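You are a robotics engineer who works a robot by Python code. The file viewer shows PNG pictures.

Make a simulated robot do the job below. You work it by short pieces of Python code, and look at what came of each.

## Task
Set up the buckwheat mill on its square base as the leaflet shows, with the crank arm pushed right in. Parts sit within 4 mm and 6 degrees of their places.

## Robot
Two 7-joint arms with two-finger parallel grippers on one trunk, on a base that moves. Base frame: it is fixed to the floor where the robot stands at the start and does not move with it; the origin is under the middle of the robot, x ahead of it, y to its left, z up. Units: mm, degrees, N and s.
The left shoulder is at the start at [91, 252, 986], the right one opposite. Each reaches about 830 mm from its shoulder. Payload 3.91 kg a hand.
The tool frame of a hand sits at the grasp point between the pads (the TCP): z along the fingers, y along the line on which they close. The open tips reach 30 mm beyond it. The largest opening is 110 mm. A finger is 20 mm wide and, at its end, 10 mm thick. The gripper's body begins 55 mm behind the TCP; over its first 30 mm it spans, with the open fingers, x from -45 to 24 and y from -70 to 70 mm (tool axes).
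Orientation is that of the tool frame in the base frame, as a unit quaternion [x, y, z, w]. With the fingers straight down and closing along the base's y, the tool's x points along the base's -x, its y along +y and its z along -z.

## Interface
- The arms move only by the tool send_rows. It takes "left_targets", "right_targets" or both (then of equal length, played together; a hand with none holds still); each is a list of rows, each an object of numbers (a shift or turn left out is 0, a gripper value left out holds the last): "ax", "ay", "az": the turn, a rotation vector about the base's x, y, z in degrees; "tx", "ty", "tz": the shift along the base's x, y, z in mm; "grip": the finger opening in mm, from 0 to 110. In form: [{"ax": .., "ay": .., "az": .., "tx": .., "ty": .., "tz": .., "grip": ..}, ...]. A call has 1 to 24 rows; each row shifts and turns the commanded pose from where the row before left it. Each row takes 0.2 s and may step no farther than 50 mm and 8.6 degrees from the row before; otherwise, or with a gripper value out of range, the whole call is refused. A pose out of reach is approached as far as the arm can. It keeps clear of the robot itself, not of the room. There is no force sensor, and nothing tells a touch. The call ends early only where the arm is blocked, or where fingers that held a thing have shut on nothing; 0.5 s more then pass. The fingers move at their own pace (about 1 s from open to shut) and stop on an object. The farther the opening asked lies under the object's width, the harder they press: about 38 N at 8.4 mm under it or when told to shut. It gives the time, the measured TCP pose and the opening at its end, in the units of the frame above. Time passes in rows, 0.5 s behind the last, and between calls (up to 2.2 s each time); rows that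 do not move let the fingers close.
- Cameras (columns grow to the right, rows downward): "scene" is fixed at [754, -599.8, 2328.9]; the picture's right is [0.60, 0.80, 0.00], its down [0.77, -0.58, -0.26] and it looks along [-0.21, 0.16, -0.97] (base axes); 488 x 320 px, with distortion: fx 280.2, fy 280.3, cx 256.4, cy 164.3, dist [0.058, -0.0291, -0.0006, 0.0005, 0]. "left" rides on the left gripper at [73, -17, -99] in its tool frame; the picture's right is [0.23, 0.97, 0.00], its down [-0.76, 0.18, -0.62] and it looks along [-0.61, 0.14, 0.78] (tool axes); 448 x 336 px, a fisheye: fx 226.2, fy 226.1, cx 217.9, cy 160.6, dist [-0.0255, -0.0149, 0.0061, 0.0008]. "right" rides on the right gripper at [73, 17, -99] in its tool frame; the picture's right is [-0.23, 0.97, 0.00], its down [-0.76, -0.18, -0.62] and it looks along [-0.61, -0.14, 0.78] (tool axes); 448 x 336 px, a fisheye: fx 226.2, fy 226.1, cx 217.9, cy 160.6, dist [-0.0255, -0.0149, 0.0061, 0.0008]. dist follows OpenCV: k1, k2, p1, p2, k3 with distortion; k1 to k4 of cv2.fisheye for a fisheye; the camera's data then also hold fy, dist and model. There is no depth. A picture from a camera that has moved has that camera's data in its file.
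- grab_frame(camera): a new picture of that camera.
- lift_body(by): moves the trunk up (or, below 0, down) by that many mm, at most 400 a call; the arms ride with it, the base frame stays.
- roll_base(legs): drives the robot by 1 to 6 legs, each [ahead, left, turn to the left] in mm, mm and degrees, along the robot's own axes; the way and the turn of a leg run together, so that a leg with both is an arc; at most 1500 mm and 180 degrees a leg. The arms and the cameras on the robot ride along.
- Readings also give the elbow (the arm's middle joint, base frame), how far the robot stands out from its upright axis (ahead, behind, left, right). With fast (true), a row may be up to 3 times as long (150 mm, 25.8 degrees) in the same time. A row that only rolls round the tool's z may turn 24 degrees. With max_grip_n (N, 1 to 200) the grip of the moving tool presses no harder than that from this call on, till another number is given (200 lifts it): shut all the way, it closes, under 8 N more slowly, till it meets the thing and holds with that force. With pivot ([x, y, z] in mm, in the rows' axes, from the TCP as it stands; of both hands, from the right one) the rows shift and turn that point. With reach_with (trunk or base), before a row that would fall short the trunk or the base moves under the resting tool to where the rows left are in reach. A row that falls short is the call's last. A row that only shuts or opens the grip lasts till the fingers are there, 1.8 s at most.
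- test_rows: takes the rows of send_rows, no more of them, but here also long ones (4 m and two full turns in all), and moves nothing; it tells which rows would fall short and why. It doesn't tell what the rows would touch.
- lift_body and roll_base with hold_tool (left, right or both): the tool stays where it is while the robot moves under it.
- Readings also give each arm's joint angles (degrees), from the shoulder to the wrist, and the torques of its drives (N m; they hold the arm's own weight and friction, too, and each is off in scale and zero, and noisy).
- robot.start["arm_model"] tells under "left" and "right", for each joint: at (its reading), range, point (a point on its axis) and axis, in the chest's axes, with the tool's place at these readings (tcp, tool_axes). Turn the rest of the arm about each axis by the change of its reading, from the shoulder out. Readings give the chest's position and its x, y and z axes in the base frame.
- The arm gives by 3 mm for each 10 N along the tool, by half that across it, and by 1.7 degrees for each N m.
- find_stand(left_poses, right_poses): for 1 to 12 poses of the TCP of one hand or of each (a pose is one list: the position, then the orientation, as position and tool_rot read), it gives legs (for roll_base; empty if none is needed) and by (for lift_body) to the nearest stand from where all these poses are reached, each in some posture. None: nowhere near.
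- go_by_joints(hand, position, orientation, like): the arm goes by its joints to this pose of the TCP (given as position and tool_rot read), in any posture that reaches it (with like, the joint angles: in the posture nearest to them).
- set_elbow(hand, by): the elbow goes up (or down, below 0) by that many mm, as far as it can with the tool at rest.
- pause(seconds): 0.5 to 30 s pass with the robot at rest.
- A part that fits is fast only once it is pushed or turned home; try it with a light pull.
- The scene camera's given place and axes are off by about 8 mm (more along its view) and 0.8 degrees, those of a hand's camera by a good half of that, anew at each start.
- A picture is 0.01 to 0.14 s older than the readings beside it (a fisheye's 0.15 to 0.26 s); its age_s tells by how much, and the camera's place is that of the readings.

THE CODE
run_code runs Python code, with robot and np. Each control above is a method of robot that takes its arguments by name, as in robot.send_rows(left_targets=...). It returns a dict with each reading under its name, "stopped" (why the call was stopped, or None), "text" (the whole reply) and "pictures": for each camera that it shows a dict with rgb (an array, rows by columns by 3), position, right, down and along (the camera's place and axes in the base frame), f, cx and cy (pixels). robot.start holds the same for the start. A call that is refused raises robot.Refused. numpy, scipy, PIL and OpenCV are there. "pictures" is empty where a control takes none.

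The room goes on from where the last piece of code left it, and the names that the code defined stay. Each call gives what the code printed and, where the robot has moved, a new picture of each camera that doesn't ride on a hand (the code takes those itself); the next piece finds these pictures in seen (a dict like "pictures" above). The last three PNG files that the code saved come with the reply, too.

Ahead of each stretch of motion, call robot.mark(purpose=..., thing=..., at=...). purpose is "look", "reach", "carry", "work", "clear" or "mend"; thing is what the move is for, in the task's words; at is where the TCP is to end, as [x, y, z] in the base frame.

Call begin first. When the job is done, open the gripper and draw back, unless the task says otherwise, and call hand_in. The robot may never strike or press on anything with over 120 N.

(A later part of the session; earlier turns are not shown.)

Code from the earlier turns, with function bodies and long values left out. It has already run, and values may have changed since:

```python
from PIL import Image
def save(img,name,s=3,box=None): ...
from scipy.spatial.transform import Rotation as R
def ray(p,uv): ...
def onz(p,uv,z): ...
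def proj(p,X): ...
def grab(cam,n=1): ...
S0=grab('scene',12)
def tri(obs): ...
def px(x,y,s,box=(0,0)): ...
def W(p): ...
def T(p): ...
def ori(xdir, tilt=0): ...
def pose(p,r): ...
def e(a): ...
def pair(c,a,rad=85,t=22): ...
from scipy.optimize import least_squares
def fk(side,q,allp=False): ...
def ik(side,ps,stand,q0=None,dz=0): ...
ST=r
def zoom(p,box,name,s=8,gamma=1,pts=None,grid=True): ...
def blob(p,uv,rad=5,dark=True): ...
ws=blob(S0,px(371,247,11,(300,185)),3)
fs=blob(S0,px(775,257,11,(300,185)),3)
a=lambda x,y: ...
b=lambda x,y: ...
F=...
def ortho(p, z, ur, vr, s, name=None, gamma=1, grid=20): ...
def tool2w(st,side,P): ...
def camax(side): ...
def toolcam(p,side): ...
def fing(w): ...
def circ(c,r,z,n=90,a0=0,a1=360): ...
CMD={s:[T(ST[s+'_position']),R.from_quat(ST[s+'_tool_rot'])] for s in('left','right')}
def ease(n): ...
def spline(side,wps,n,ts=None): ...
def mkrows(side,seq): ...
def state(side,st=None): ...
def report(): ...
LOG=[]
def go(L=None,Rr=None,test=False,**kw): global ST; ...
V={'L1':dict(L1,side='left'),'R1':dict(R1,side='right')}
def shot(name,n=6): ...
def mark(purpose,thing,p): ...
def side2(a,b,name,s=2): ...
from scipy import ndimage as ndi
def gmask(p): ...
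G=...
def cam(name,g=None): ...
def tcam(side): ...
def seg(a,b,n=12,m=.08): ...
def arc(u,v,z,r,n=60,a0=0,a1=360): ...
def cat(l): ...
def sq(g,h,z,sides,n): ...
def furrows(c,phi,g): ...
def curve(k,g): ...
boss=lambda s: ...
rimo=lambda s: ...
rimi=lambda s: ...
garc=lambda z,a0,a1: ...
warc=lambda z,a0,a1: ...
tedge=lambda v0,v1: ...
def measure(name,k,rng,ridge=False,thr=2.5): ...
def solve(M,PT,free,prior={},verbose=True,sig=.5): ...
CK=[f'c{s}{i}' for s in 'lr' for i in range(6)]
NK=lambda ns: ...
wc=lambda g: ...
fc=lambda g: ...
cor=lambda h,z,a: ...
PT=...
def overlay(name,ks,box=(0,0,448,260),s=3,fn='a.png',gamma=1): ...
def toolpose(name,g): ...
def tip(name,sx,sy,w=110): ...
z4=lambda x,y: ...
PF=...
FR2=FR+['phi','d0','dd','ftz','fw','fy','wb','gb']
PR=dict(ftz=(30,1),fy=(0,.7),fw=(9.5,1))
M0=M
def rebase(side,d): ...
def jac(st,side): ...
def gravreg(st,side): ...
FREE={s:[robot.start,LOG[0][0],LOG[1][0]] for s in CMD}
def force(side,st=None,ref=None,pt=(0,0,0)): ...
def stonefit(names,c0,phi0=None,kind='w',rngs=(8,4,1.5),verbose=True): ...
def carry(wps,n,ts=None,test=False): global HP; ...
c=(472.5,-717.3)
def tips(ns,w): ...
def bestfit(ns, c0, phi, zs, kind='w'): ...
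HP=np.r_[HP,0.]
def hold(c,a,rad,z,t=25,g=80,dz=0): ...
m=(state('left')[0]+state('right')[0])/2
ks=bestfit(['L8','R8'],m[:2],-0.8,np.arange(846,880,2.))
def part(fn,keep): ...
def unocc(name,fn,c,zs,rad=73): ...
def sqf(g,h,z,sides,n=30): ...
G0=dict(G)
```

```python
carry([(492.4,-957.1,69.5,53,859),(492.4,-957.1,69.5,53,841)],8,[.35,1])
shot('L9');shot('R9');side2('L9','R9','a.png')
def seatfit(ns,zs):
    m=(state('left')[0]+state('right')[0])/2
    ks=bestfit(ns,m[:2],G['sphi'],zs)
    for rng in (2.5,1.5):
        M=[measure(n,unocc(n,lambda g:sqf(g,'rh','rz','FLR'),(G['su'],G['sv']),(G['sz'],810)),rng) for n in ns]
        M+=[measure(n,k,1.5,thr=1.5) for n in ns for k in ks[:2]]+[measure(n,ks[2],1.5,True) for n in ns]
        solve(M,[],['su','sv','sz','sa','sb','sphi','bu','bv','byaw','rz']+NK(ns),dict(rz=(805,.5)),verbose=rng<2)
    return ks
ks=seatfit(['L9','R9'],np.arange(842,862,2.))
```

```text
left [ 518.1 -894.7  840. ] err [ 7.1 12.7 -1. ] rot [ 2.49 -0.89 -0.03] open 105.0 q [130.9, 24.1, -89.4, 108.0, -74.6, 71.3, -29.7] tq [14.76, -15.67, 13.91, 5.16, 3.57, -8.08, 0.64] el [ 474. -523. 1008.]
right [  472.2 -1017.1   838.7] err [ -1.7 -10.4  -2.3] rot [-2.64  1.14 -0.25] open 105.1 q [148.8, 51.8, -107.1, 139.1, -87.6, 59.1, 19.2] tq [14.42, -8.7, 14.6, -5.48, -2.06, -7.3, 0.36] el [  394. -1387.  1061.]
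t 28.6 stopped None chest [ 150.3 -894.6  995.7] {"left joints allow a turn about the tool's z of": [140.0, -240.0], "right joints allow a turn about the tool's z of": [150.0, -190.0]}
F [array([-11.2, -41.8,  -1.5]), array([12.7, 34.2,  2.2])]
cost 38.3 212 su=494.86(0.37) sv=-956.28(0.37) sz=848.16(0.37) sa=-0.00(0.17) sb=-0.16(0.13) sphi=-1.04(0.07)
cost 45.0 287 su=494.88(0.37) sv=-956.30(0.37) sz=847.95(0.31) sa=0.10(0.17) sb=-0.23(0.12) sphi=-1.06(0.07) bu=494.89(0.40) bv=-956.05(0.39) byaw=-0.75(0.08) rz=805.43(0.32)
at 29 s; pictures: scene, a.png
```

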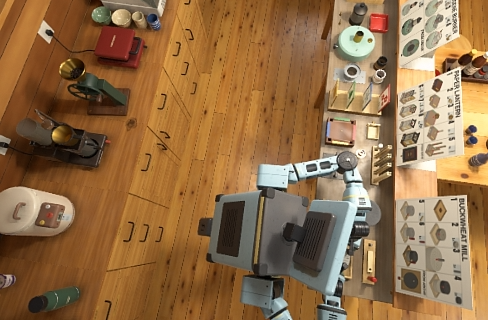

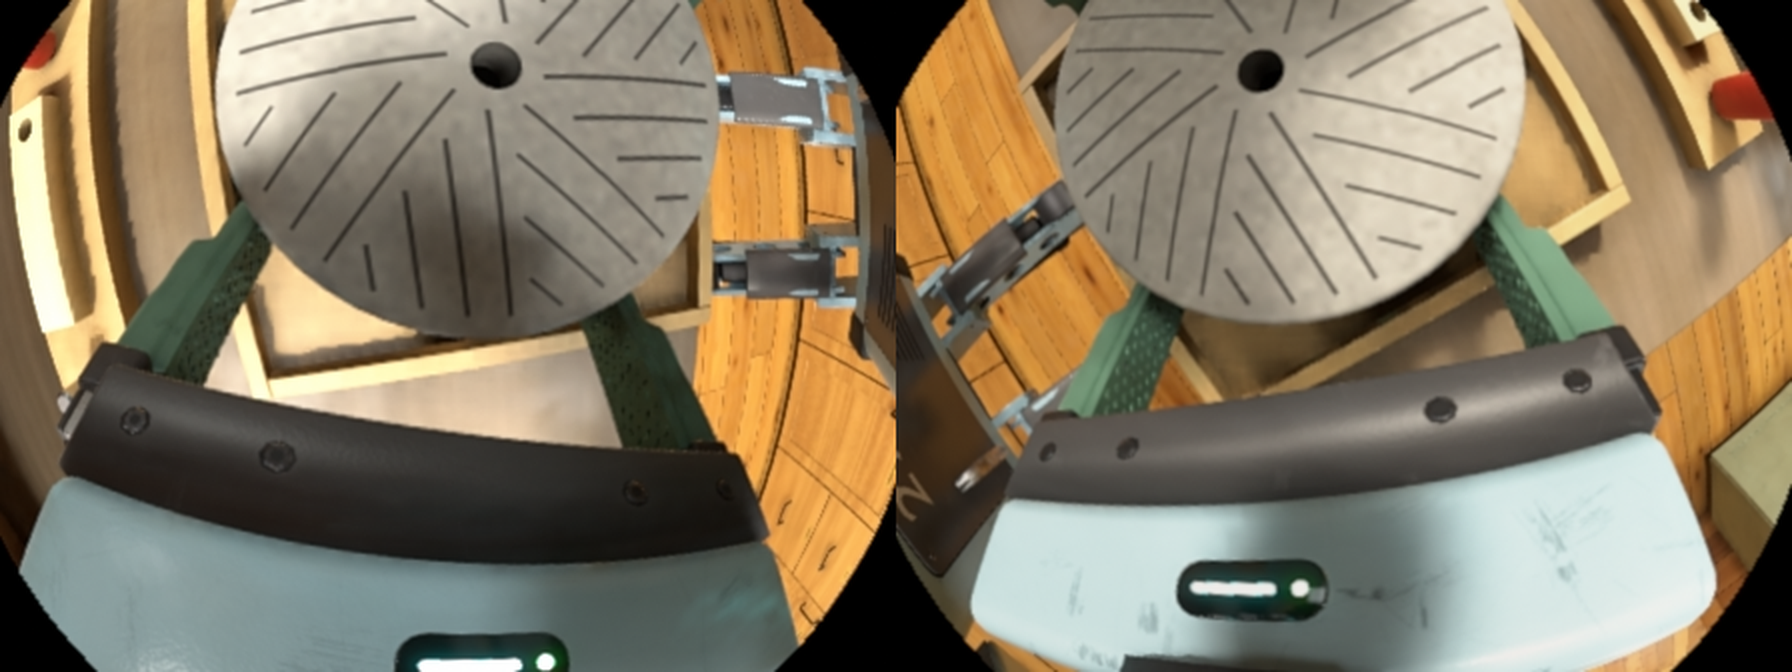

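```python
def tr(*obs):
    X,er=tri([(cam(n),uv) for n,uv in obs]); return T(X).round(1),[float(x) for x in er]
r2=lambda x,y:('R2',px(x,y,12,(220,55)))
for k,o in dict(bossFR=r2(458,650),bossFL=r2(622,388),bossNL=r2(345,210),bossNR=r2(185,490)).items():
    print(k,tr(('L1',F[k][0][1]),('R1',F[k][1][1]),o))
for k in('rackNR','rackNL','htop','sock','bat'): print(k,tr(('L1',F[k][0][1]),('R1',F[k][1][1])))
def crops(items,fn,half=24,s=7,gamma=1,pts=None,cols=4):
    ims=[];boxes={}
    for n,X in items:
        p=cam(n); x,y=proj(p,W(X))[0].round().astype(int); box=(int(x-half),int(y-half),int(x+half),int(y+half)); boxes[n]=box[:2]
        zoom(p,box,'/tmp/t.jpg' if 0 else '/tmp/t.bmp',s,gamma,None if pts is None else proj(p,W(pts))); ims.append(np.array(Image.open('/tmp/t.bmp')))
    while len(ims)%cols: ims.append(ims[0]*0)
    Image.fromarray(np.vstack([np.hstack(ims[i:i+cols]) for i in range(0,len(ims),cols)])).save(fn)
    names=[n for n,X in items]; w=2*half*s
    def pick(x,y):
        n=names[int(y//w)*cols+int(x//w)]; return n,px(x%w,y%w,s,boxes[n])
    return pick
pk=crops([(n,(670,-880,812)) for n in('L1','L2','R2','R3','R4','R5','R6','R7')],'a.png')
```

```text
bossFR (array([ 510.9, -975.2,  805.8]), [0.6, 0.4, 0.7])
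bossFL (array([ 511.5, -939. ,  807.8]), [1.1, 0.6, 1.6])
bossNL (array([ 475.2, -938.1,  805.7]), [0.4, 1.0, 0.7])
bossNR (array([ 474.7, -975. ,  805.3]), [0.8, 1.2, 0.8])
rackNR (array([  644. , -1064.1,   793.4]), [0.9, 0.9])
rackNL (array([ 645.7, -852.6,  793.5]), [0.1, 0.1])
htop (array([  668.9, -1040.5,   872.6]), [0.6, 0.6])
sock (array([ 601.5, -779.2,  820.4]), [0.7, 0.7])
bat (array([ 593.7, -771.6,  782.1]), [0.9, 0.9])
at 29 s; pictures: a.png
```

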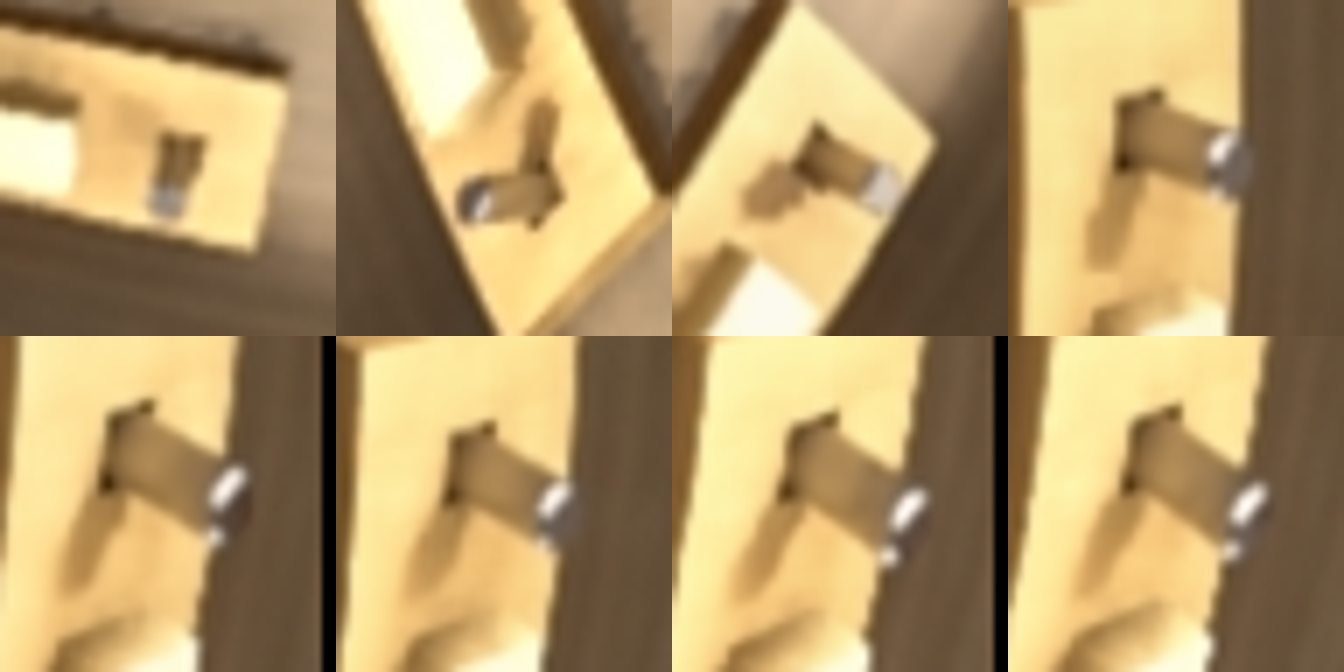

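```python
print('top',tr(pk(167,203),pk(473,203),pk(880,191),pk(1232,167),pk(232,508),pk(560,515),pk(910,527),pk(1250,522)))
print('hole',tr(pk(181,148),pk(535,192),pk(820,156),pk(1140,129),pk(128,447),pk(470,463),pk(810,457),pk(1153,450)))
print('holeNR',tr(pk(162,132),pk(543,160),pk(792,162),pk(1117,171),pk(101,494),pk(445,505),pk(780,502),pk(1123,494)))
print('holeNL',tr(pk(205,135),pk(566,197),pk(816,120),pk(1116,98),pk(108,416),pk(450,433),pk(790,426),pk(1133,420)))
pk2=crops([(n,(672,-1000,808)) for n in('R1','R3','R8','L8')]+[(n,(672,-912,808)) for n in('L1','R2','R3','L8')],'a.png',gamma=1.5)
ortho(cam('L8'),808,(630,720),(-1060,-860),6,'b.png',1.5,10);ortho(cam('R3'),808,(630,720),(-1060,-860),6,'c.png',1.5,10);
```

```text
top (array([ 674.9, -878.1,  822.6]), [0.9, 1.8, 1.5, 0.4, 0.7, 0.6, 1.3, 1.6])
hole (array([ 673.6, -877.9,  797.2]), [1.9, 1.0, 0.8, 1.0, 1.0, 0.7, 1.0, 1.6])
holeNR (array([ 668.1, -884.1,  797. ]), [0.9, 1.3, 1.0, 0.8, 0.7, 0.8, 1.1, 1.4])
holeNL (array([ 668.2, -871.7,  796.1]), [1.7, 1.1, 0.8, 0.9, 0.8, 0.3, 1.1, 1.6])
at 29 s; pictures: a.png, b.png, c.png
```

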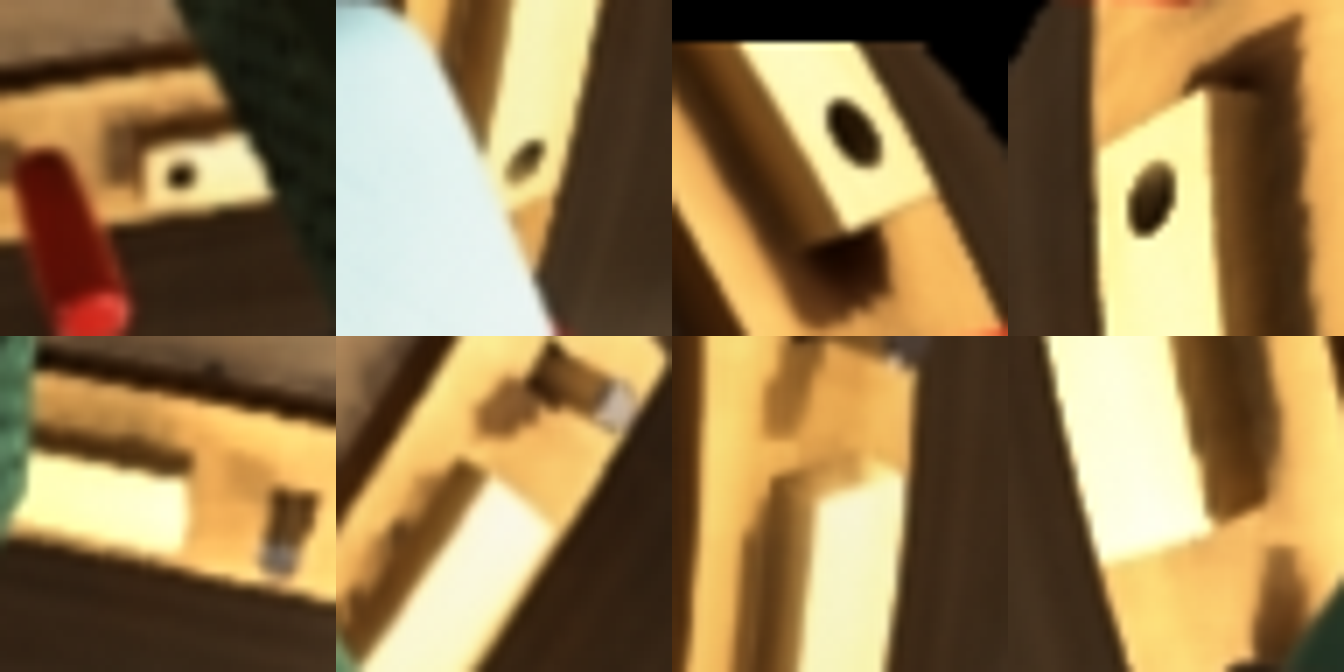

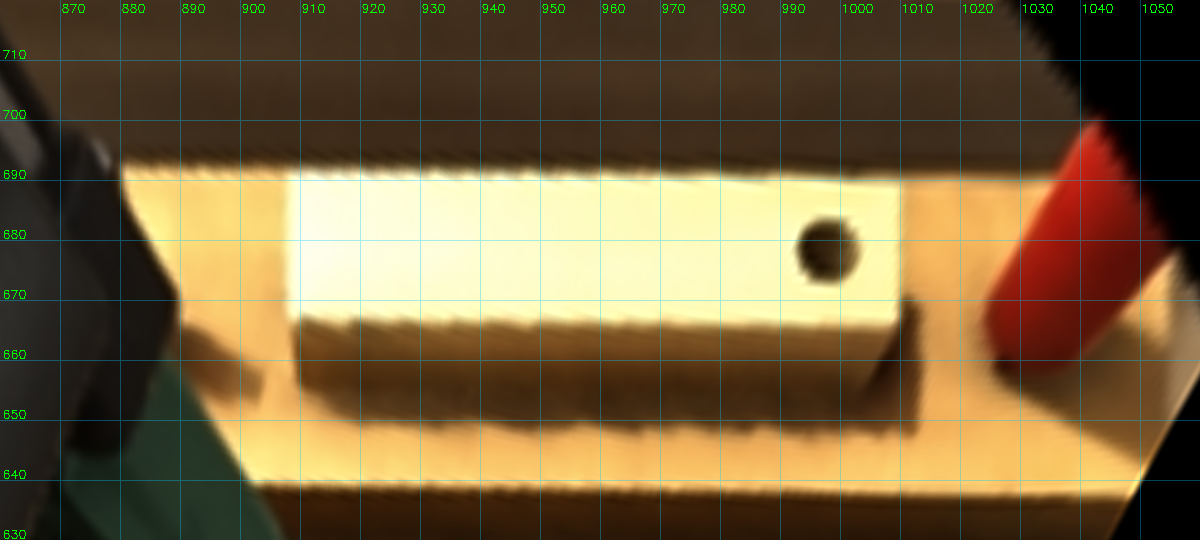

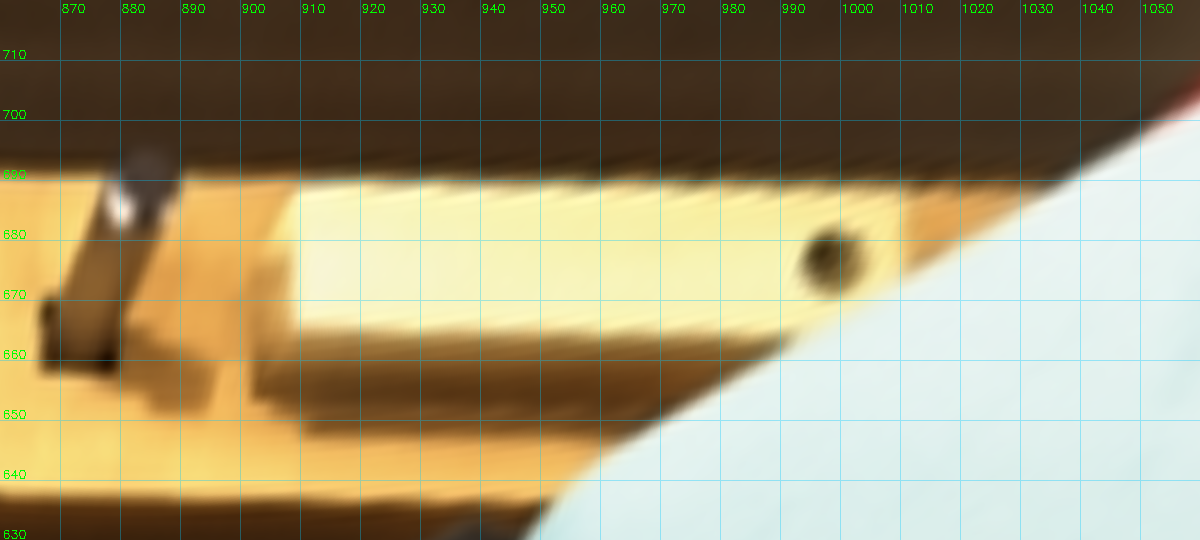

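```python
print('hole',tr(pk2(181,175),pk2(525,160),pk2(854,132),pk2(1151,198)))
print('endN',tr(pk2(144,154),pk2(848,233),pk2(1205,88)),'endF',tr(pk2(146,209),pk2(932,190),pk2(1099,152)),'endNb',tr(pk2(806,252),pk2(1262,97)))
print('tipN',tr(pk2(188,480),pk2(492,476),pk2(816,506),pk2(1213,530)),'tipF',tr(pk2(182,553),pk2(554,524),pk2(905,471),pk2(1104,566)),'tipNb',tr(pk2(192,456),pk2(466,457),pk2(777,478),pk2(1268,503)))
pk3=crops([(n,(601.5,-779.2,820.4)) for n in('L1','R1','R2','R3','R4','R5','R6','R7')],'a.png',gamma=.5)
for z in(880,890,900,910):
    print(z,T(onz(cam('R1'),[px(1145,566,3),px(1310,503,3)],z)).round(),T(onz(cam('L1'),[px(310,530,3),px(920,638,3)],z)).round(),T(onz(cam('R2'),[px(1655-896,405,2),px(1780-896,265,2)],z)).round(),T(onz(cam('L2'),[px(90,395,2),px(5,265,2)],z)).round())
ST0=(77.4,-897.1,1.45)
for yaw in(180,210,230,250):
    print(yaw,*ik('left',pose((674,-878,840),ori(yaw)),ST0),*ik('left',pose((674,-878,910),ori(yaw)),ST0),*ik('left',pose((495,-956,900),ori(yaw)),ST0))
```

```text
hole (array([ 746.4, -955.7,  731.6]), [18.5, 2.7, 40.0, 53.3])
endN (array([ 715.6, -974.2,  747.1]), [17.9, 37.6, 54.5]) endF (array([ 727.1, -973.6,  766. ]), [22.6, 36.3, 57.7]) endNb (array([ 184.4, -960.7, 1381.5]), [21.9, 21.9])
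tipN (array([ 663. , -908.3,  810.7]), [1.3, 0.6, 0.1, 1.1]) tipF (array([ 686.5, -907.5,  810.7]), [0.8, 0.8, 0.3, 1.2]) tipNb (array([ 663.1, -908.4,  797.4]), [1.4, 0.3, 0.8, 0.5])
880 [[ 782. -775.  880.]
 [ 767. -538.  880.]] [[ 759. -994.  880.]
 [ 763. -549.  880.]] [[ 724. -983.  880.]
 [ 766. -829.  880.]] [[ 773. -687.  880.]
 [ 775. -813.  880.]]
890 [[ 769. -785.  890.]
 [ 755. -556.  890.]] [[ 748. -989.  890.]
 [ 752. -559.  890.]] [[ 712. -981.  890.]
 [ 752. -834.  890.]] [[ 760. -689.  890.]
 [ 761. -809.  890.]]
900 [[ 755. -796.  900.]
 [ 742. -575.  900.]] [[ 737. -984.  900.]
 [ 740. -569.  900.]] [[ 700. -979.  900.]
 [ 738. -839.  900.]] [[ 746. -690.  900.]
 [ 748. -805.  900.]]
910 [[ 742. -807.  910.]
 [ 729. -593.  910.]] [[ 726. -979.  910.]
 [ 729. -579.  910.]] [[ 688. -977.  910.]
 [ 723. -844.  910.]] [[ 733. -691.  910.]
 [ 735. -800.  910.]]
180 [ 135.    6.  -96.   67.  -80.   88. -121.] 0.0 [ 491. -629. 1033.] [ 142.    5.  -96.   63.  -74.   93. -123.] 0.0 [ 483. -637. 1073.] [143.   3. -89.  97. -73.  90. -87.] 0.0 [ 481. -648. 1082.]
210 [136.   6. -97.  67. -79.  88. -91.] 0.0 [ 491. -630. 1035.] [143.   5. -96.  63. -73.  93. -93.] 0.0 [ 482. -637. 1075.] [143.   3. -89.  97. -73.  90. -57.] 0.0 [ 480. -648. 1082.]
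230 [136.   6. -97.  67. -79.  88. -71.] 0.0 [ 491. -630. 1035.] [143.   5. -96.  63. -73.  93. -73.] 0.0 [ 482. -637. 1075.] [143.   3. -89.  97. -73.  90. -37.] 0.0 [ 480. -648. 1082.]
250 [136.   6. -97.  67. -79.  88. -51.] 0.0 [ 491. -630. 1035.] [143.   5. -96.  63. -73.  93. -53.] 0.0 [ 482. -637. 1075.] [143.   3. -89.  97. -73.  90. -17.] 0.0 [ 480. -648. 1082.]
at 29 s; pictures: a.png
```

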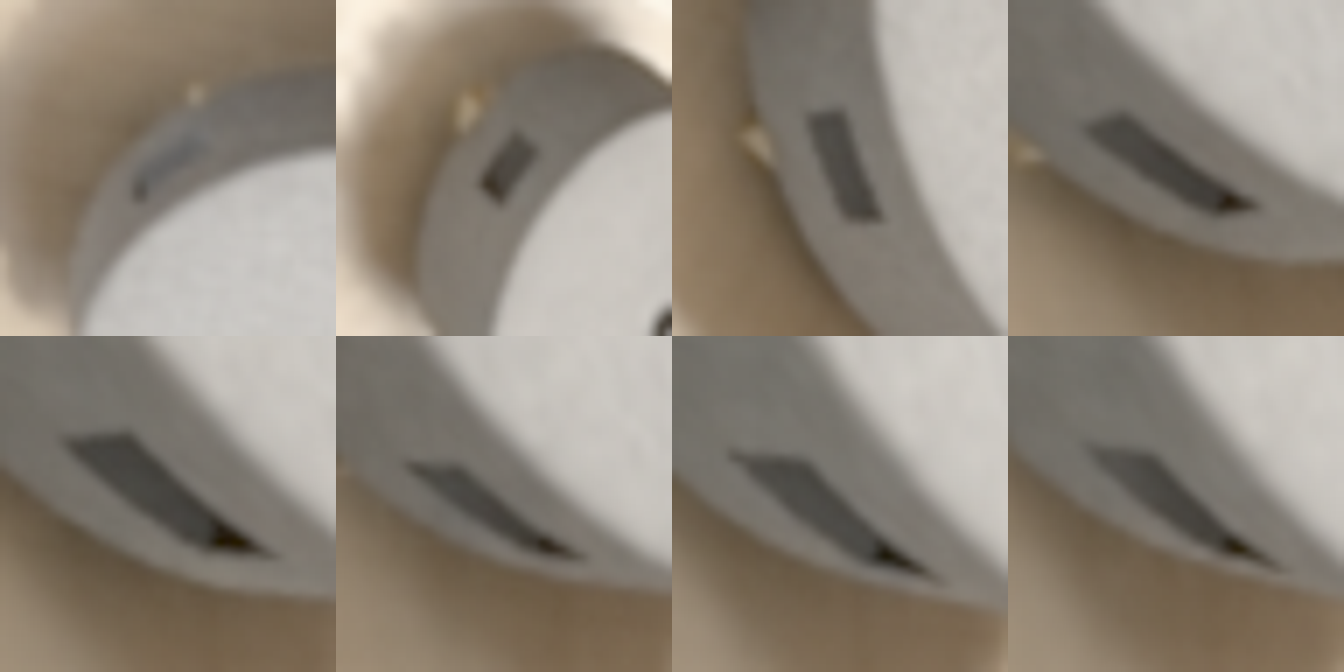

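```python
def crops(items,fn,half=24,s=7,gamma=1,pts=None,cols=4):
    ims=[];boxes=[]
    for n,X in items:
        p=cam(n); x,y=proj(p,W(X))[0].round().astype(int); box=(int(x-half),int(y-half),int(x+half),int(y+half)); boxes.append(box[:2])
        zoom(p,box,'/tmp/t.bmp',s,gamma,None if pts is None else proj(p,W(pts))); ims.append(np.array(Image.open('/tmp/t.bmp')))
    while len(ims)%cols: ims.append(ims[0]*0)
    if fn: Image.fromarray(np.vstack([np.hstack(ims[i:i+cols]) for i in range(0,len(ims),cols)])).save(fn)
    names=[n for n,X in items]; w=2*half*s
    def pick(x,y):
        i=int(y//w)*cols+int(x//w); return names[i],px(x%w,y%w,s,boxes[i])
    return pick
pk2=crops([(n,(672,-1000,808)) for n in('R1','R3','R8','L8')]+[(n,(672,-912,808)) for n in('L1','R2','R3','L8')],None)
print('hole',tr(pk2(181,175),pk2(525,160),pk2(854,132),pk2(1151,198)))
print('endN',tr(pk2(144,154),pk2(848,233),pk2(1205,88)),'endF',tr(pk2(146,209),pk2(932,190),pk2(1099,152)),'endNb',tr(pk2(806,252),pk2(1262,97)))
def oncyl(o,c,Rr):
    p=cam(o[0]); d=T(ray(p,o[1])[0]); x=T(p['position']); a=d[:2]@d[:2]; b=2*d[:2]@(x[:2]-c); cc=(x[:2]-c)@(x[:2]-c)-Rr**2
    t=(-b-np.sqrt(b*b-4*a*cc))/2/a; X=x+t*d; return round(np.degrees(np.arctan2(X[1]-c[1],X[0]-c[0])),1),round(X[2],1)
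gc=np.array([G['gu'],G['gv']])
for nm,os in dict(lowL=[pk3(518,130),pk3(806,114),pk3(1083,128),pk3(62,440)],upL=[pk3(541,150),pk3(842,109),pk3(1124,114),pk3(130,433)],lowR=[pk3(479,183),pk3(848,222),pk3(1216,217),pk3(212,552)],upR=[pk3(501,207),pk3(886,222),pk3(1262,209),pk3(282,558)]).items():
    print(nm,tr(*os),np.array([oncyl(o,gc,69.7) for o in os]).tolist())
# calibrate scene camera on known points
SPt=[((470.9,-720,844),ws),(fc(G0),fs),((674.9,-878.1,822.6),px(789,657,11,(300,185))),((673.8,-996,810.7),px(771,927,11,(300,185))),((493.5,-956.3,806),px(369,776,11,(300,185)))]
for az,xy in((135,(186,534)),(45,(595,597)),(-45,(569,1031)),(-135,(145,955))): SPt.append((cor('rh','rz',az)(G0),px(*xy,11,(300,185))))
def scam(x):
    M=np.array([S0['right'],S0['down'],S0['along']]); q=dict(S0); q['position']=S0['position']+M.T@x[:3]; q['right'],q['down'],q['along']=R.from_rotvec(x[3:],degrees=True).as_matrix().T@M; return q
s=least_squares(lambda x:np.r_[np.concatenate([(proj(scam(x),W(X))[0]-uv)/.3 for X,uv in SPt]),x/[6,6,10,.6,.6,.6]],np.zeros(6)); SC=scam(s.x); print(s.x.round(2),s.cost)
ortho(SC,900,(680,840),(-1160,-450),1.8,'/tmp/a.bmp');ortho(cam('L1'),900,(680,840),(-1160,-450),1.8,'/tmp/b.bmp');ortho(cam('R1'),900,(680,840),(-1160,-450),1.8,'/tmp/c.bmp');ortho(cam('L2'),900,(680,840),(-1160,-450),1.8,'/tmp/d.bmp');ortho(cam('R2'),900,(680,840),(-1160,-450),1.8,'/tmp/e.bmp')
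Image.fromarray(np.vstack([np.array(Image.open(f'/tmp/{k}.bmp')) for k in 'abcde'])).save('a.png')
for n in('L1','R1','L2','R2'): print(n,T(cam(n)['position']).round())
print(T(SC['position']))
```

```text
hole (array([ 674.4, -996.3,  810.8]), [1.7, 0.5, 1.5, 0.9])
endN (array([  663.9, -1008.3,   809.8]), [1.0, 0.7, 0.5]) endF (array([  684.9, -1007.8,   811.3]), [1.6, 1.0, 0.8]) endNb (array([  663.9, -1008.2,   797.8]), [0.6, 0.6])
lowL (array([ 591.7, -771.3,  812.7]), [0.4, 0.3, 0.3, 0.3]) [[-136.1, 811.4], [-135.5, 810.7], [-135.0, 810.8], [-134.6, 810.7]]
upL (array([ 591.6, -771.4,  826.8]), [0.5, 0.2, 0.0, 0.6]) [[-136.1, 825.1], [-135.5, 824.8], [-134.8, 824.1], [-134.6, 825.4]]
lowR (array([ 611.2, -785.1,  812.5]), [1.3, 0.6, 0.1, 0.8]) [[-116.8, 810.7], [-115.2, 810.9], [-114.8, 809.7], [-114.2, 810.7]]
upR (array([ 611.4, -785.4,  826.7]), [0.8, 0.6, 0.4, 0.7]) [[-116.1, 825.1], [-115.0, 825.3], [-114.6, 823.0], [-113.4, 823.8]]
[ 0.38 -1.38  5.34  0.56 -0.29  0.38] 5.157231133836078
L1 [ 432. -843. 1175.]
R1 [  370. -1107.  1187.]
L2 [ 474. -715. 1108.]
R2 [ 450. -937. 1104.]
[ 106.5151529  -954.80648764 2324.1023561 ]
at 29 s; pictures: a.png
```

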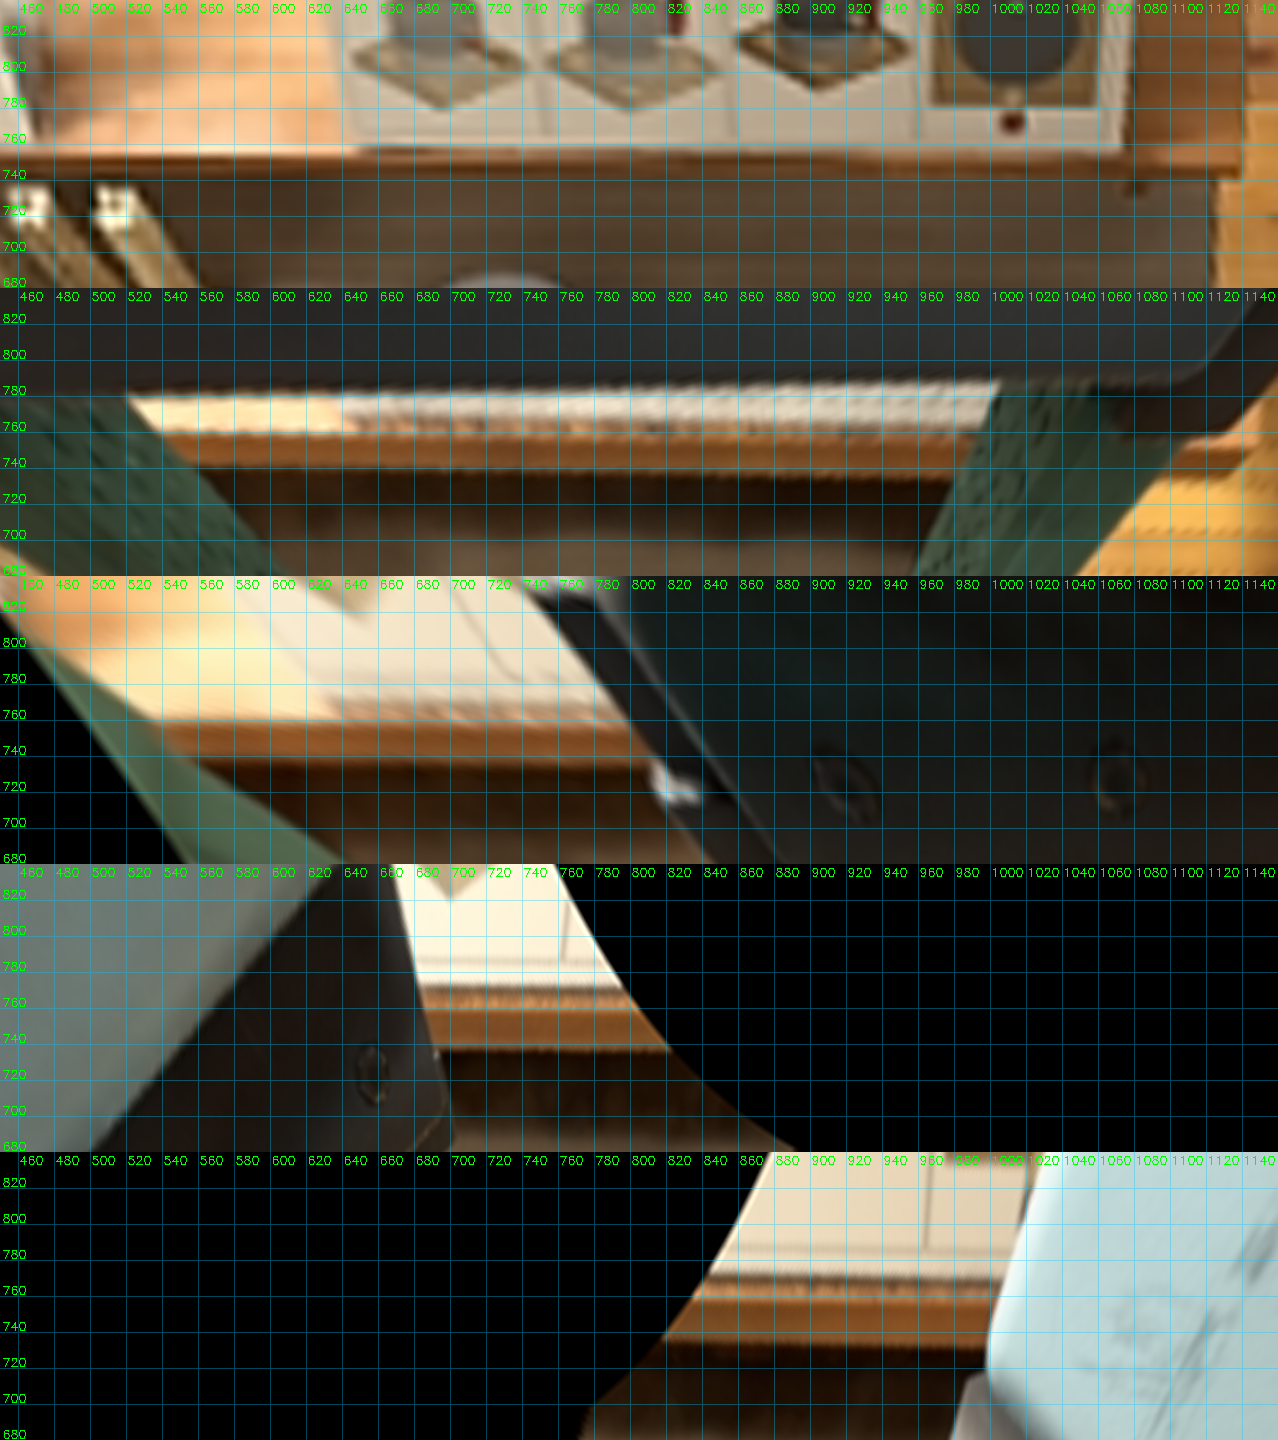

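```python
tc=tcam('left')
for uv in [(56,183),(370,227),(30,232),(384,266),(25,245),(399,335)]:
    print(uv,[onz(tc,uv,z)[0].round() for z in(-55,-70,-85)])
AL,AR,TL,TR=110.,-95.,34.,16.
def ghold(u,v,rot,sqz,zc,g=100,dz=0):
    # zc: height of the fingertip corners, sqz: squeeze per hand
    out=[]; ax=(AL+AR+180)/2+rot
    for a,t,sg in((AL+rot,TL,1),(AR+rot,TR,-1)):
        tr_=np.radians(t); p=np.array([u,v,zc+30*np.cos(tr_)-10*np.sin(tr_)-sg*dz/2])+(46+10*np.cos(tr_)+30*np.sin(tr_))*e(a)
        p=p-(sg*sqz*e(ax) if sqz>0 else sqz*e(a)); out.append(np.r_[p,a+180,t,g])
    return out
seqs=[ghold(642.2,-721.6,0,-22,875),ghold(642.2,-721.6,0,15,812),ghold(600,-760,0,15,850),ghold(540,-860,-25,15,900),ghold(495,-956,-55.6,15,900),ghold(495,-956,-55.6,15,868),ghold(495,-956,-55.6,-12,868),ghold(495,-956,-55.6,-12,925)]
pinp=[[674,-878,885,175,0,40],[674,-878,840,175,0,40],[674,-878,910,175,0,40],[495,-956,910,120,0,40]]
print(go([seqs[0][0]]*4+[s[0] for s in seqs],pinp+[s[1] for s in seqs],test=True))
for s in seqs: print(*ik('left',pose(s[0][:3],ori(*s[0][3:5])),ST0),*ik('right',pose(s[1][:3],ori(*s[1][3:5])),ST0))
print(*ik('left',pose((674.5,-993,829),ori(269)),ST0),*ik('left',pose((674.5,-993,900),ori(269)),ST0))
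```

```text
(56, 183) [array([ 19., -57., -55.]), array([ 38., -42., -70.]), array([ 58., -27., -85.])]
(370, 227) [array([ 18.,  61., -55.]), array([ 38.,  32., -70.]), array([ 57.,   3., -85.])]
(30, 232) [array([-30., -96., -55.]), array([  8., -66., -70.]), array([ 45., -37., -85.])]
(384, 266) [array([-31., 130., -55.]), array([  7.,  76., -70.]), array([ 45.,  21., -85.])]
(25, 245) [array([ -57., -116.,  -55.]), array([ -9., -79., -70.]), array([ 38., -42., -85.])]
(399, 335) [array([ 317., -358.,  -55.]), array([ 226., -231.,  -70.]), array([ 134., -104.,  -85.])]
every row is in reach
[120.  62. -70. 106. -73.  74. -28.] 0.0 [ 334. -357.  974.] [135.   5. -85.  74. -79.  82. -14.] 0.0 [  503. -1137.  1039.]
[113.  58. -72. 107. -81.  67. -26.] 0.0 [ 351. -371.  947.] [129.  -1. -88.  69. -84.  77. -14.] 0.0 [  504. -1104.  1003.]
[116.  58. -70. 117. -82.  69. -13.] 0.0 [ 355. -372.  960.] [133.   8. -86.  86. -83.  80.  -5.] 0.0 [  505. -1156.  1025.]
[125.  43. -72. 113. -70.  75. -25.] 0.0 [ 420. -432.  988.] [139.  25. -80. 116. -83.  85.  35.] 0.0 [  483. -1250.  1056.]
[130.  21. -79.  96. -59.  80. -51.] 0.0 [ 478. -541. 1012.] [143.  35. -79. 135. -81.  90.  74.] 0.0 [  454. -1305.  1072.]
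[127.  22. -81.  98. -61.  78. -52.] 0.0 [ 478. -538.  995.] [140.  35. -82. 138. -87.  88.  76.] 0.0 [  458. -1306.  1056.]
[128.  24. -82.  95. -60.  79. -56.] 0.0 [ 474. -527.  998.] [140.  38. -81. 143. -85.  89.  78.] 0.0 [  450. -1320.  1056.]
[133.  23. -79.  92. -55.  83. -54.] 0.0 [ 473. -533. 1029.] [145.  37. -74. 138. -75.  93.  76.] 0.0 [  443. -1317.  1083.]
[132. -17. -94.  40. -82.  90. -36.] 0.0 [ 473. -760. 1013.] [140. -19. -94.  33. -76.  96. -40.] 0.0 [ 461. -773. 1052.]
at 29 s; pictures: scene
```

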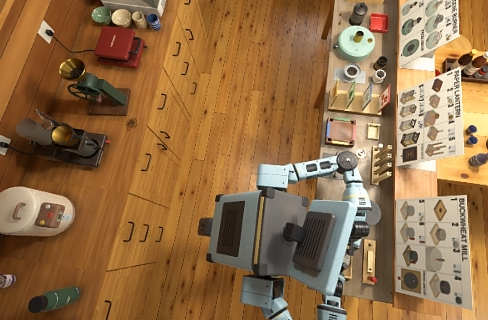

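```python
MC=np.array([494.8,-956.2])
l1,r1=hold((493.5,-956.7),69.5,70,841,25,108); l2,r2=hold(MC,69.5,76,856,25,110); l3,r3=hold(MC,69.5,80,897,23,110)
mark('clear','lower millstone',r3)
go(spline('left',[l1,l2,l3],7,[.4,.62,1]),spline('right',[r1,r2,r3],7,[.4,.62,1]))
for s in CMD: FREE[s].append(LOG[-1][0])
shot('L10');shot('R10')
mark('reach','pivot pin',[674.5,-878,840])
lp=ghold(642.2,-721.6,0,-22,872,106)[0]
go(spline('left',[[555,-720,915,272,29,108],lp],17,[.5,1]),spline('right',[[570,-975,915,125,8,70],[672,-878,880,175,0,36]],17,[.52,1]))
for s in CMD: FREE[s].append(LOG[-1][0])
shot('L11');shot('R11')
side2('L10','R10','a.png');side2('L11','R11','b.png')
```

```text
left [ 522.4 -881.4  896.1] err [-0.4 -0.1 -0.9] rot [ 0.02 -0.18  0.05] open 110.1 q [134.8, 26.1, -84.8, 106.8, -68.7, 76.5, -31.1] tq [17.22, -0.24, 8.05, -0.41, 0.2, -0.18, 0.04] el [ 468. -516. 1032.]
right [  469.5 -1031.9   899.8] err [ 2.7 -0.8  2.8] rot [-0.07 -0.22  0.23] open 108.1 q [152.2, 55.9, -98.4, 138.0, -76.4, 65.9, 13.9] tq [11.22, -3.11, 6.55, -2.36, -0.07, -0.27, 0.01] el [  370. -1401.  1075.]
t 30.4 stopped None chest [ 151.3 -895.4  996.7] {"left joints allow a turn about the tool's z of": [140.0, -230.0], "right joints allow a turn about the tool's z of": [160.0, -180.0]}
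Traceback (most recent call last):
  File "code31", line 10, in <module>
    go(spline('left',[[555,-720,915,272,29,108],lp],17,[.5,1]),spline('right',[[570,-975,915,125,8,70],[672,-878,880,175,0,36]],17,[.52,1]))
    ~~^^^^^^^^^^^^^^^^^^^^^^^^^^^^^^^^^^^^^^^^^^^^^^^^^^^^^^^^^^^^^^^^^^^^^^^^^^^^^^^^^^^^^^^^^^^^^^^^^^^^^^^^^^^^^^^^^^^^^^^^^^^^^^^^^^^^^^
  File "code12", line 36, in go
    ST=robot.send_rows(**args,**kw)
Refused: row 7 steps farther than a row can; nothing moved
at 30 s; pictures: scene
```

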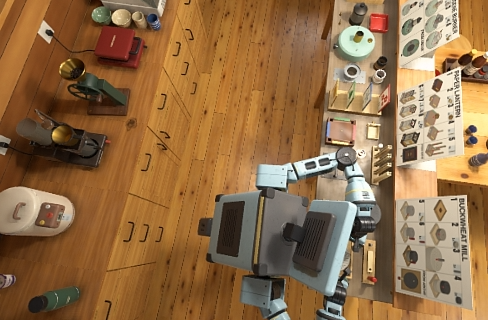

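```python
def ease(n):
    k=min(3,max(1,n//3)); w=np.minimum(np.minimum(np.arange(1,n+1),np.arange(n,0,-1)),k+.5); return np.cumsum(w)/w.sum()
go(spline('left',[[555,-720,915,272,29,108],lp],17,[.5,1]),spline('right',[[570,-975,915,125,8,70],[672,-878,880,175,0,36]],17,[.52,1]))
for s in CMD: FREE[s].append(LOG[-1][0])
shot('L11');shot('R11')
side2('L10','R10','a.png');side2('L11','R11','b.png')
```

```text
left [ 611.  -633.2  892. ] err [0.6 1.  0.7] rot [0.12 0.12 0.07] open 107.1 q [130.0, 63.3, -83.8, 106.1, -69.3, 68.9, -30.3] tq [13.98, -1.32, 8.69, 0.57, 0.09, -0.42, 0.02] el [ 329. -353. 1000.]
right [ 674.3 -876.4  880.8] err [2.3 1.6 0.8] rot [ 0.21 -0.1  -0.02] open 37.1 q [138.4, 4.2, -94.6, 64.2, -77.7, 91.7, -113.9] tq [19.27, 1.43, 6.89, -1.19, -0.11, -0.08, -0.01] el [  501. -1134.  1052.]
t 34.2 stopped None chest [ 152.1 -894.9  998.9] {"left joints allow a turn about the tool's z of": [140.0, -210.0], "right joints allow a turn about the tool's z of": [300.0, -50.0]}
at 34 s; pictures: scene, a.png, b.png
```

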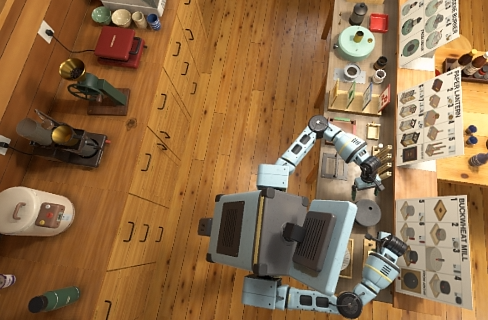

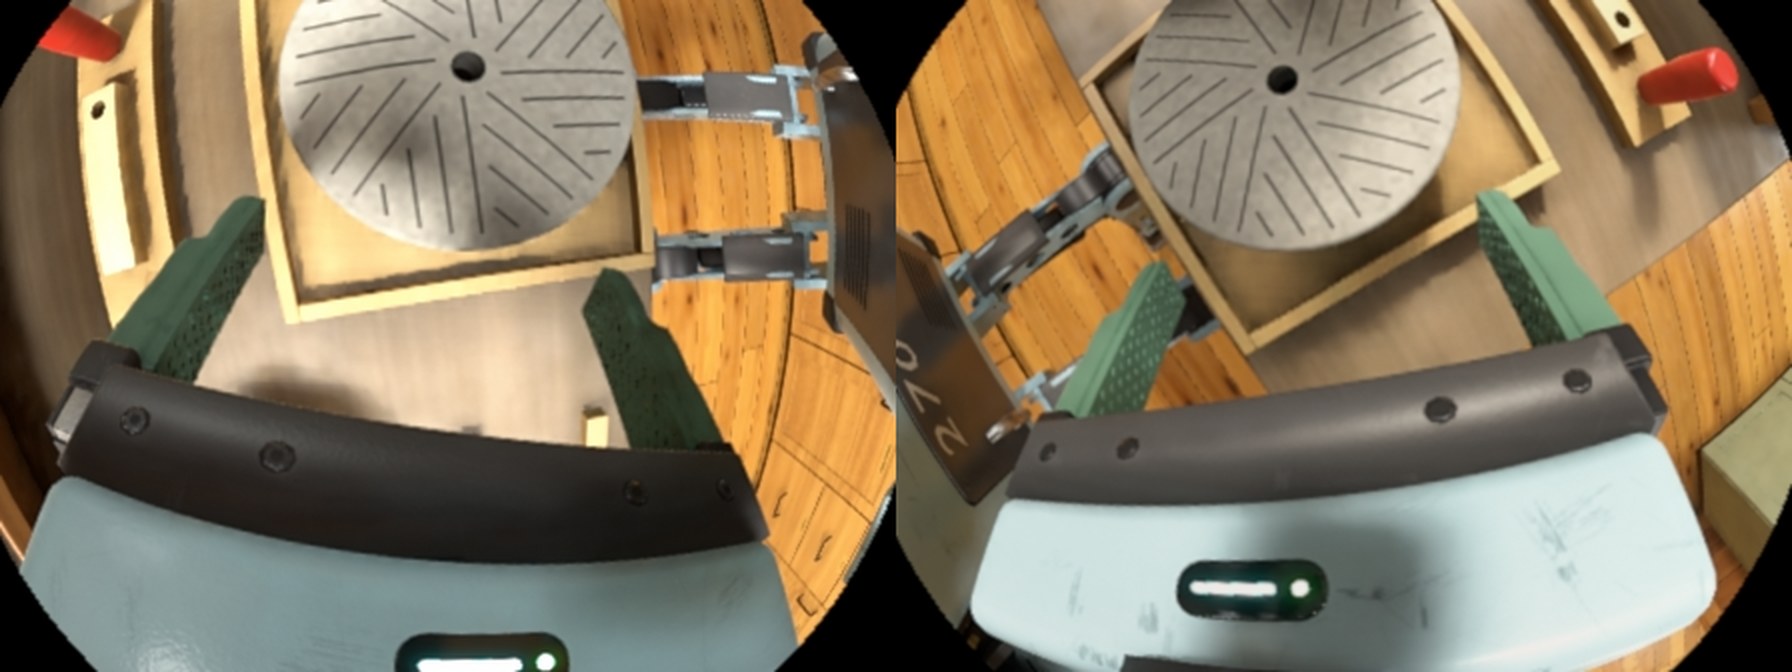

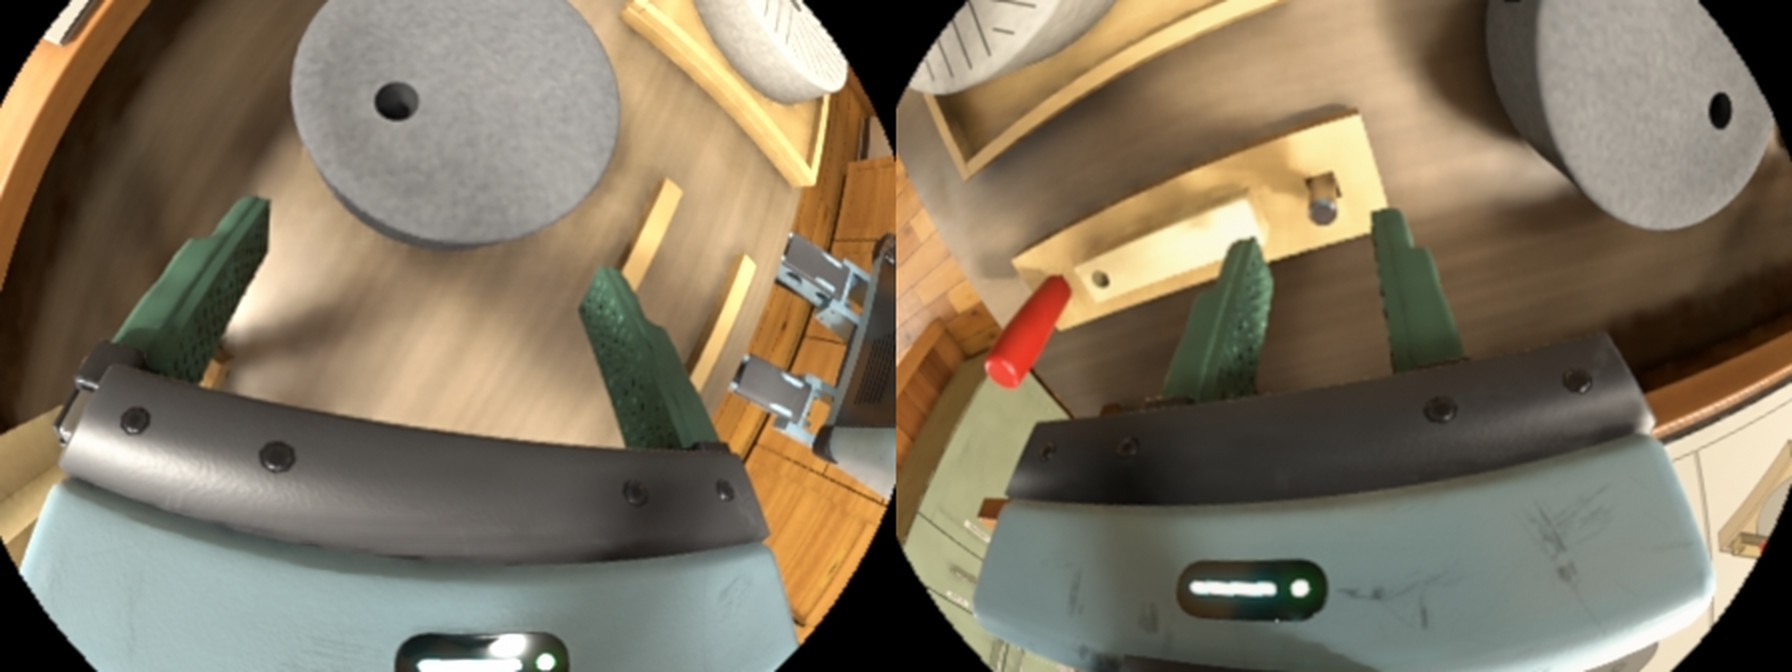

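```python
print([force(s)[0] for s in CMD])
G.update(mu=494.9,mv=-956.2,mz=848,mphi=-1,mb=797,au=674.5,av=-958.2,az=810.7,ayaw=-.8,aw=11,al=50,ah=38,ar=5)
mtop=lambda g:arc(g['mu'],g['mv'],g['mz'],g['wR']); mhole=lambda g:arc(g['mu'],g['mv'],g['mz'],g['wr'],12); mfur=lambda g:furrows(np.array([g['mu'],g['mv'],g['mz']]),g['mphi'],g)
marc=lambda z,a0,a1:(lambda g:arc(g['mu'],g['mv'],g[z],g['wR'],int((a1-a0)/6),a0,a1))
def atop(sides):
    def f(g):
        c=np.array([g['au'],g['av'],g['az']]); x=e(g['ayaw'])*g['aw']; y=e(g['ayaw']+90)*g['al']
        d=dict(N=seg(c-x-y,c-x+y,12),F=seg(c+x-y,c+x+y,12),L=seg(c-x+y,c+x+y,4,.2),R=seg(c-x-y,c+x-y,4,.2),H=arc(*(c-g['ah']*e(g['ayaw']+90)),g['ar'],10))
        return cat([d[s] for s in sides])
    return f
rimall=lambda s:(lambda g:sqf(g,'rh','rz',s,20))
SP3=[(n,k) for n in('L10','R10') for k in(mtop,mhole)]+[('L11','gtop'),('L11','feed'),('R11','gtop'),('R11','feed'),('L11',marc('mz',20,170)),('R11',marc('mz',-60,20)),('L11',marc('mb',40,130)),('R11',marc('mb',-30,20)),('R11',garc('gb',-130,-20)),
  ('L10',unocc('L10',rimall('FLN'),MC,(848,800))),('R10',unocc('R10',rimall('FRNL'),MC,(848,800))),('L10',atop('NLRH')),('R10',atop('NRH')),('R11',atop('FRH')),('L8',atop('NLRH')),('R3',atop('NH')),('R2',atop('L'))]
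SP3+=[(n,k) for n in('L4','R4') for k in('wtop','whole','gtop')]+[(n,k) for n in('L5','R5') for k in('gtop','feed')]
FR3=FR2+['mu','mv','mz','mphi','mb','au','av','az','ayaw','aw','al','ah','ar']
for rng in(3,1.5):
    M=M0+[measure(n,k,rng,thr=1.5) for n,k in SP3]+[measure(n,mfur,rng,True) for n in('L10','R10')]+[measure(n,'fur',rng,True) for n in('L4','R4')]
    solve(M,PT[:8]+PF,CK+NK(sorted({m[0] for m in M}))+FR3,PR,verbose=rng<2)
M1=M; G1=dict(G)
pk4=crops([('R11',(674,-878,812))],'a.png',24,16,pts=np.vstack([circ((674.5,-878),5,822.6,16),circ((674.5,-878),5,797.3,16)]),cols=1)
print(toolpose('R11',G)[0],CMD['right'][0])
S2=grab('scene',8); save(np.hstack([S0['rgb'][130:240,330:410],S2['rgb'][130:240,330:410]]),'b.png',8)
```

```text
[array([ 0.8, -0.7, -0.4]), array([ 0.3, -0.2, -0.9])]
cost 305.7 2032 cl0=0.01(0.27) cl1=-0.01(0.37) cl2=5.39(0.77) cl3=-0.24(0.08) cl4=-0.04(0.06) cl5=0.47(0.07) cr0=5.57(0.26) cr1=3.96(0.37) cr2=-4.43(0.76) cr3=-0.15(0.07) cr4=-0.28(0.06) cr5=0.02(0.06) wu=470.95(0.23) wv=-720.41(0.22) wz=843.55(0.79) wR=69.50(0.10) wr=6.13(0.05) gu=641.71(0.30) gv=-721.73(0.26) gz=841.56(0.82) gR=69.21(0.10) fa=56.35(0.38) fd=28.23(0.19) fr=8.37(0.11) bu=493.31(0.28) bv=-956.21(0.26) bz=798.30(1.05) bh=21.06(0.19) rz=804.70(0.86) rh=95.36(0.19) ri=87.19(0.20) byaw=-0.65(0.08) tu=384.73(0.38) tz=774.37(1.52) tyaw=-0.83(0.08) phi=19.48(0.12) d0=3.86(0.08) dd=11.11(0.03) ftz=27.98(0.49) fw=9.33(0.19) fy=0.63(0.29) wb=792.24(0.96) gb=790.83(0.90) mu=493.48(0.27) mv=-956.93(0.26) mz=846.94(0.81) mphi=-0.52(0.14) mb=797.90(0.91) au=673.35(0.44) av=-957.95(0.33) az=811.35(0.91) ayaw=-0.34(0.21) aw=12.17(0.15) al=49.73(0.18) ah=38.24(0.22) ar=4.78(0.11)
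[ 673.45914673 -878.1776685   880.13373489] [ 672. -878.  880.]
at 34 s; pictures: a.png, b.png
```

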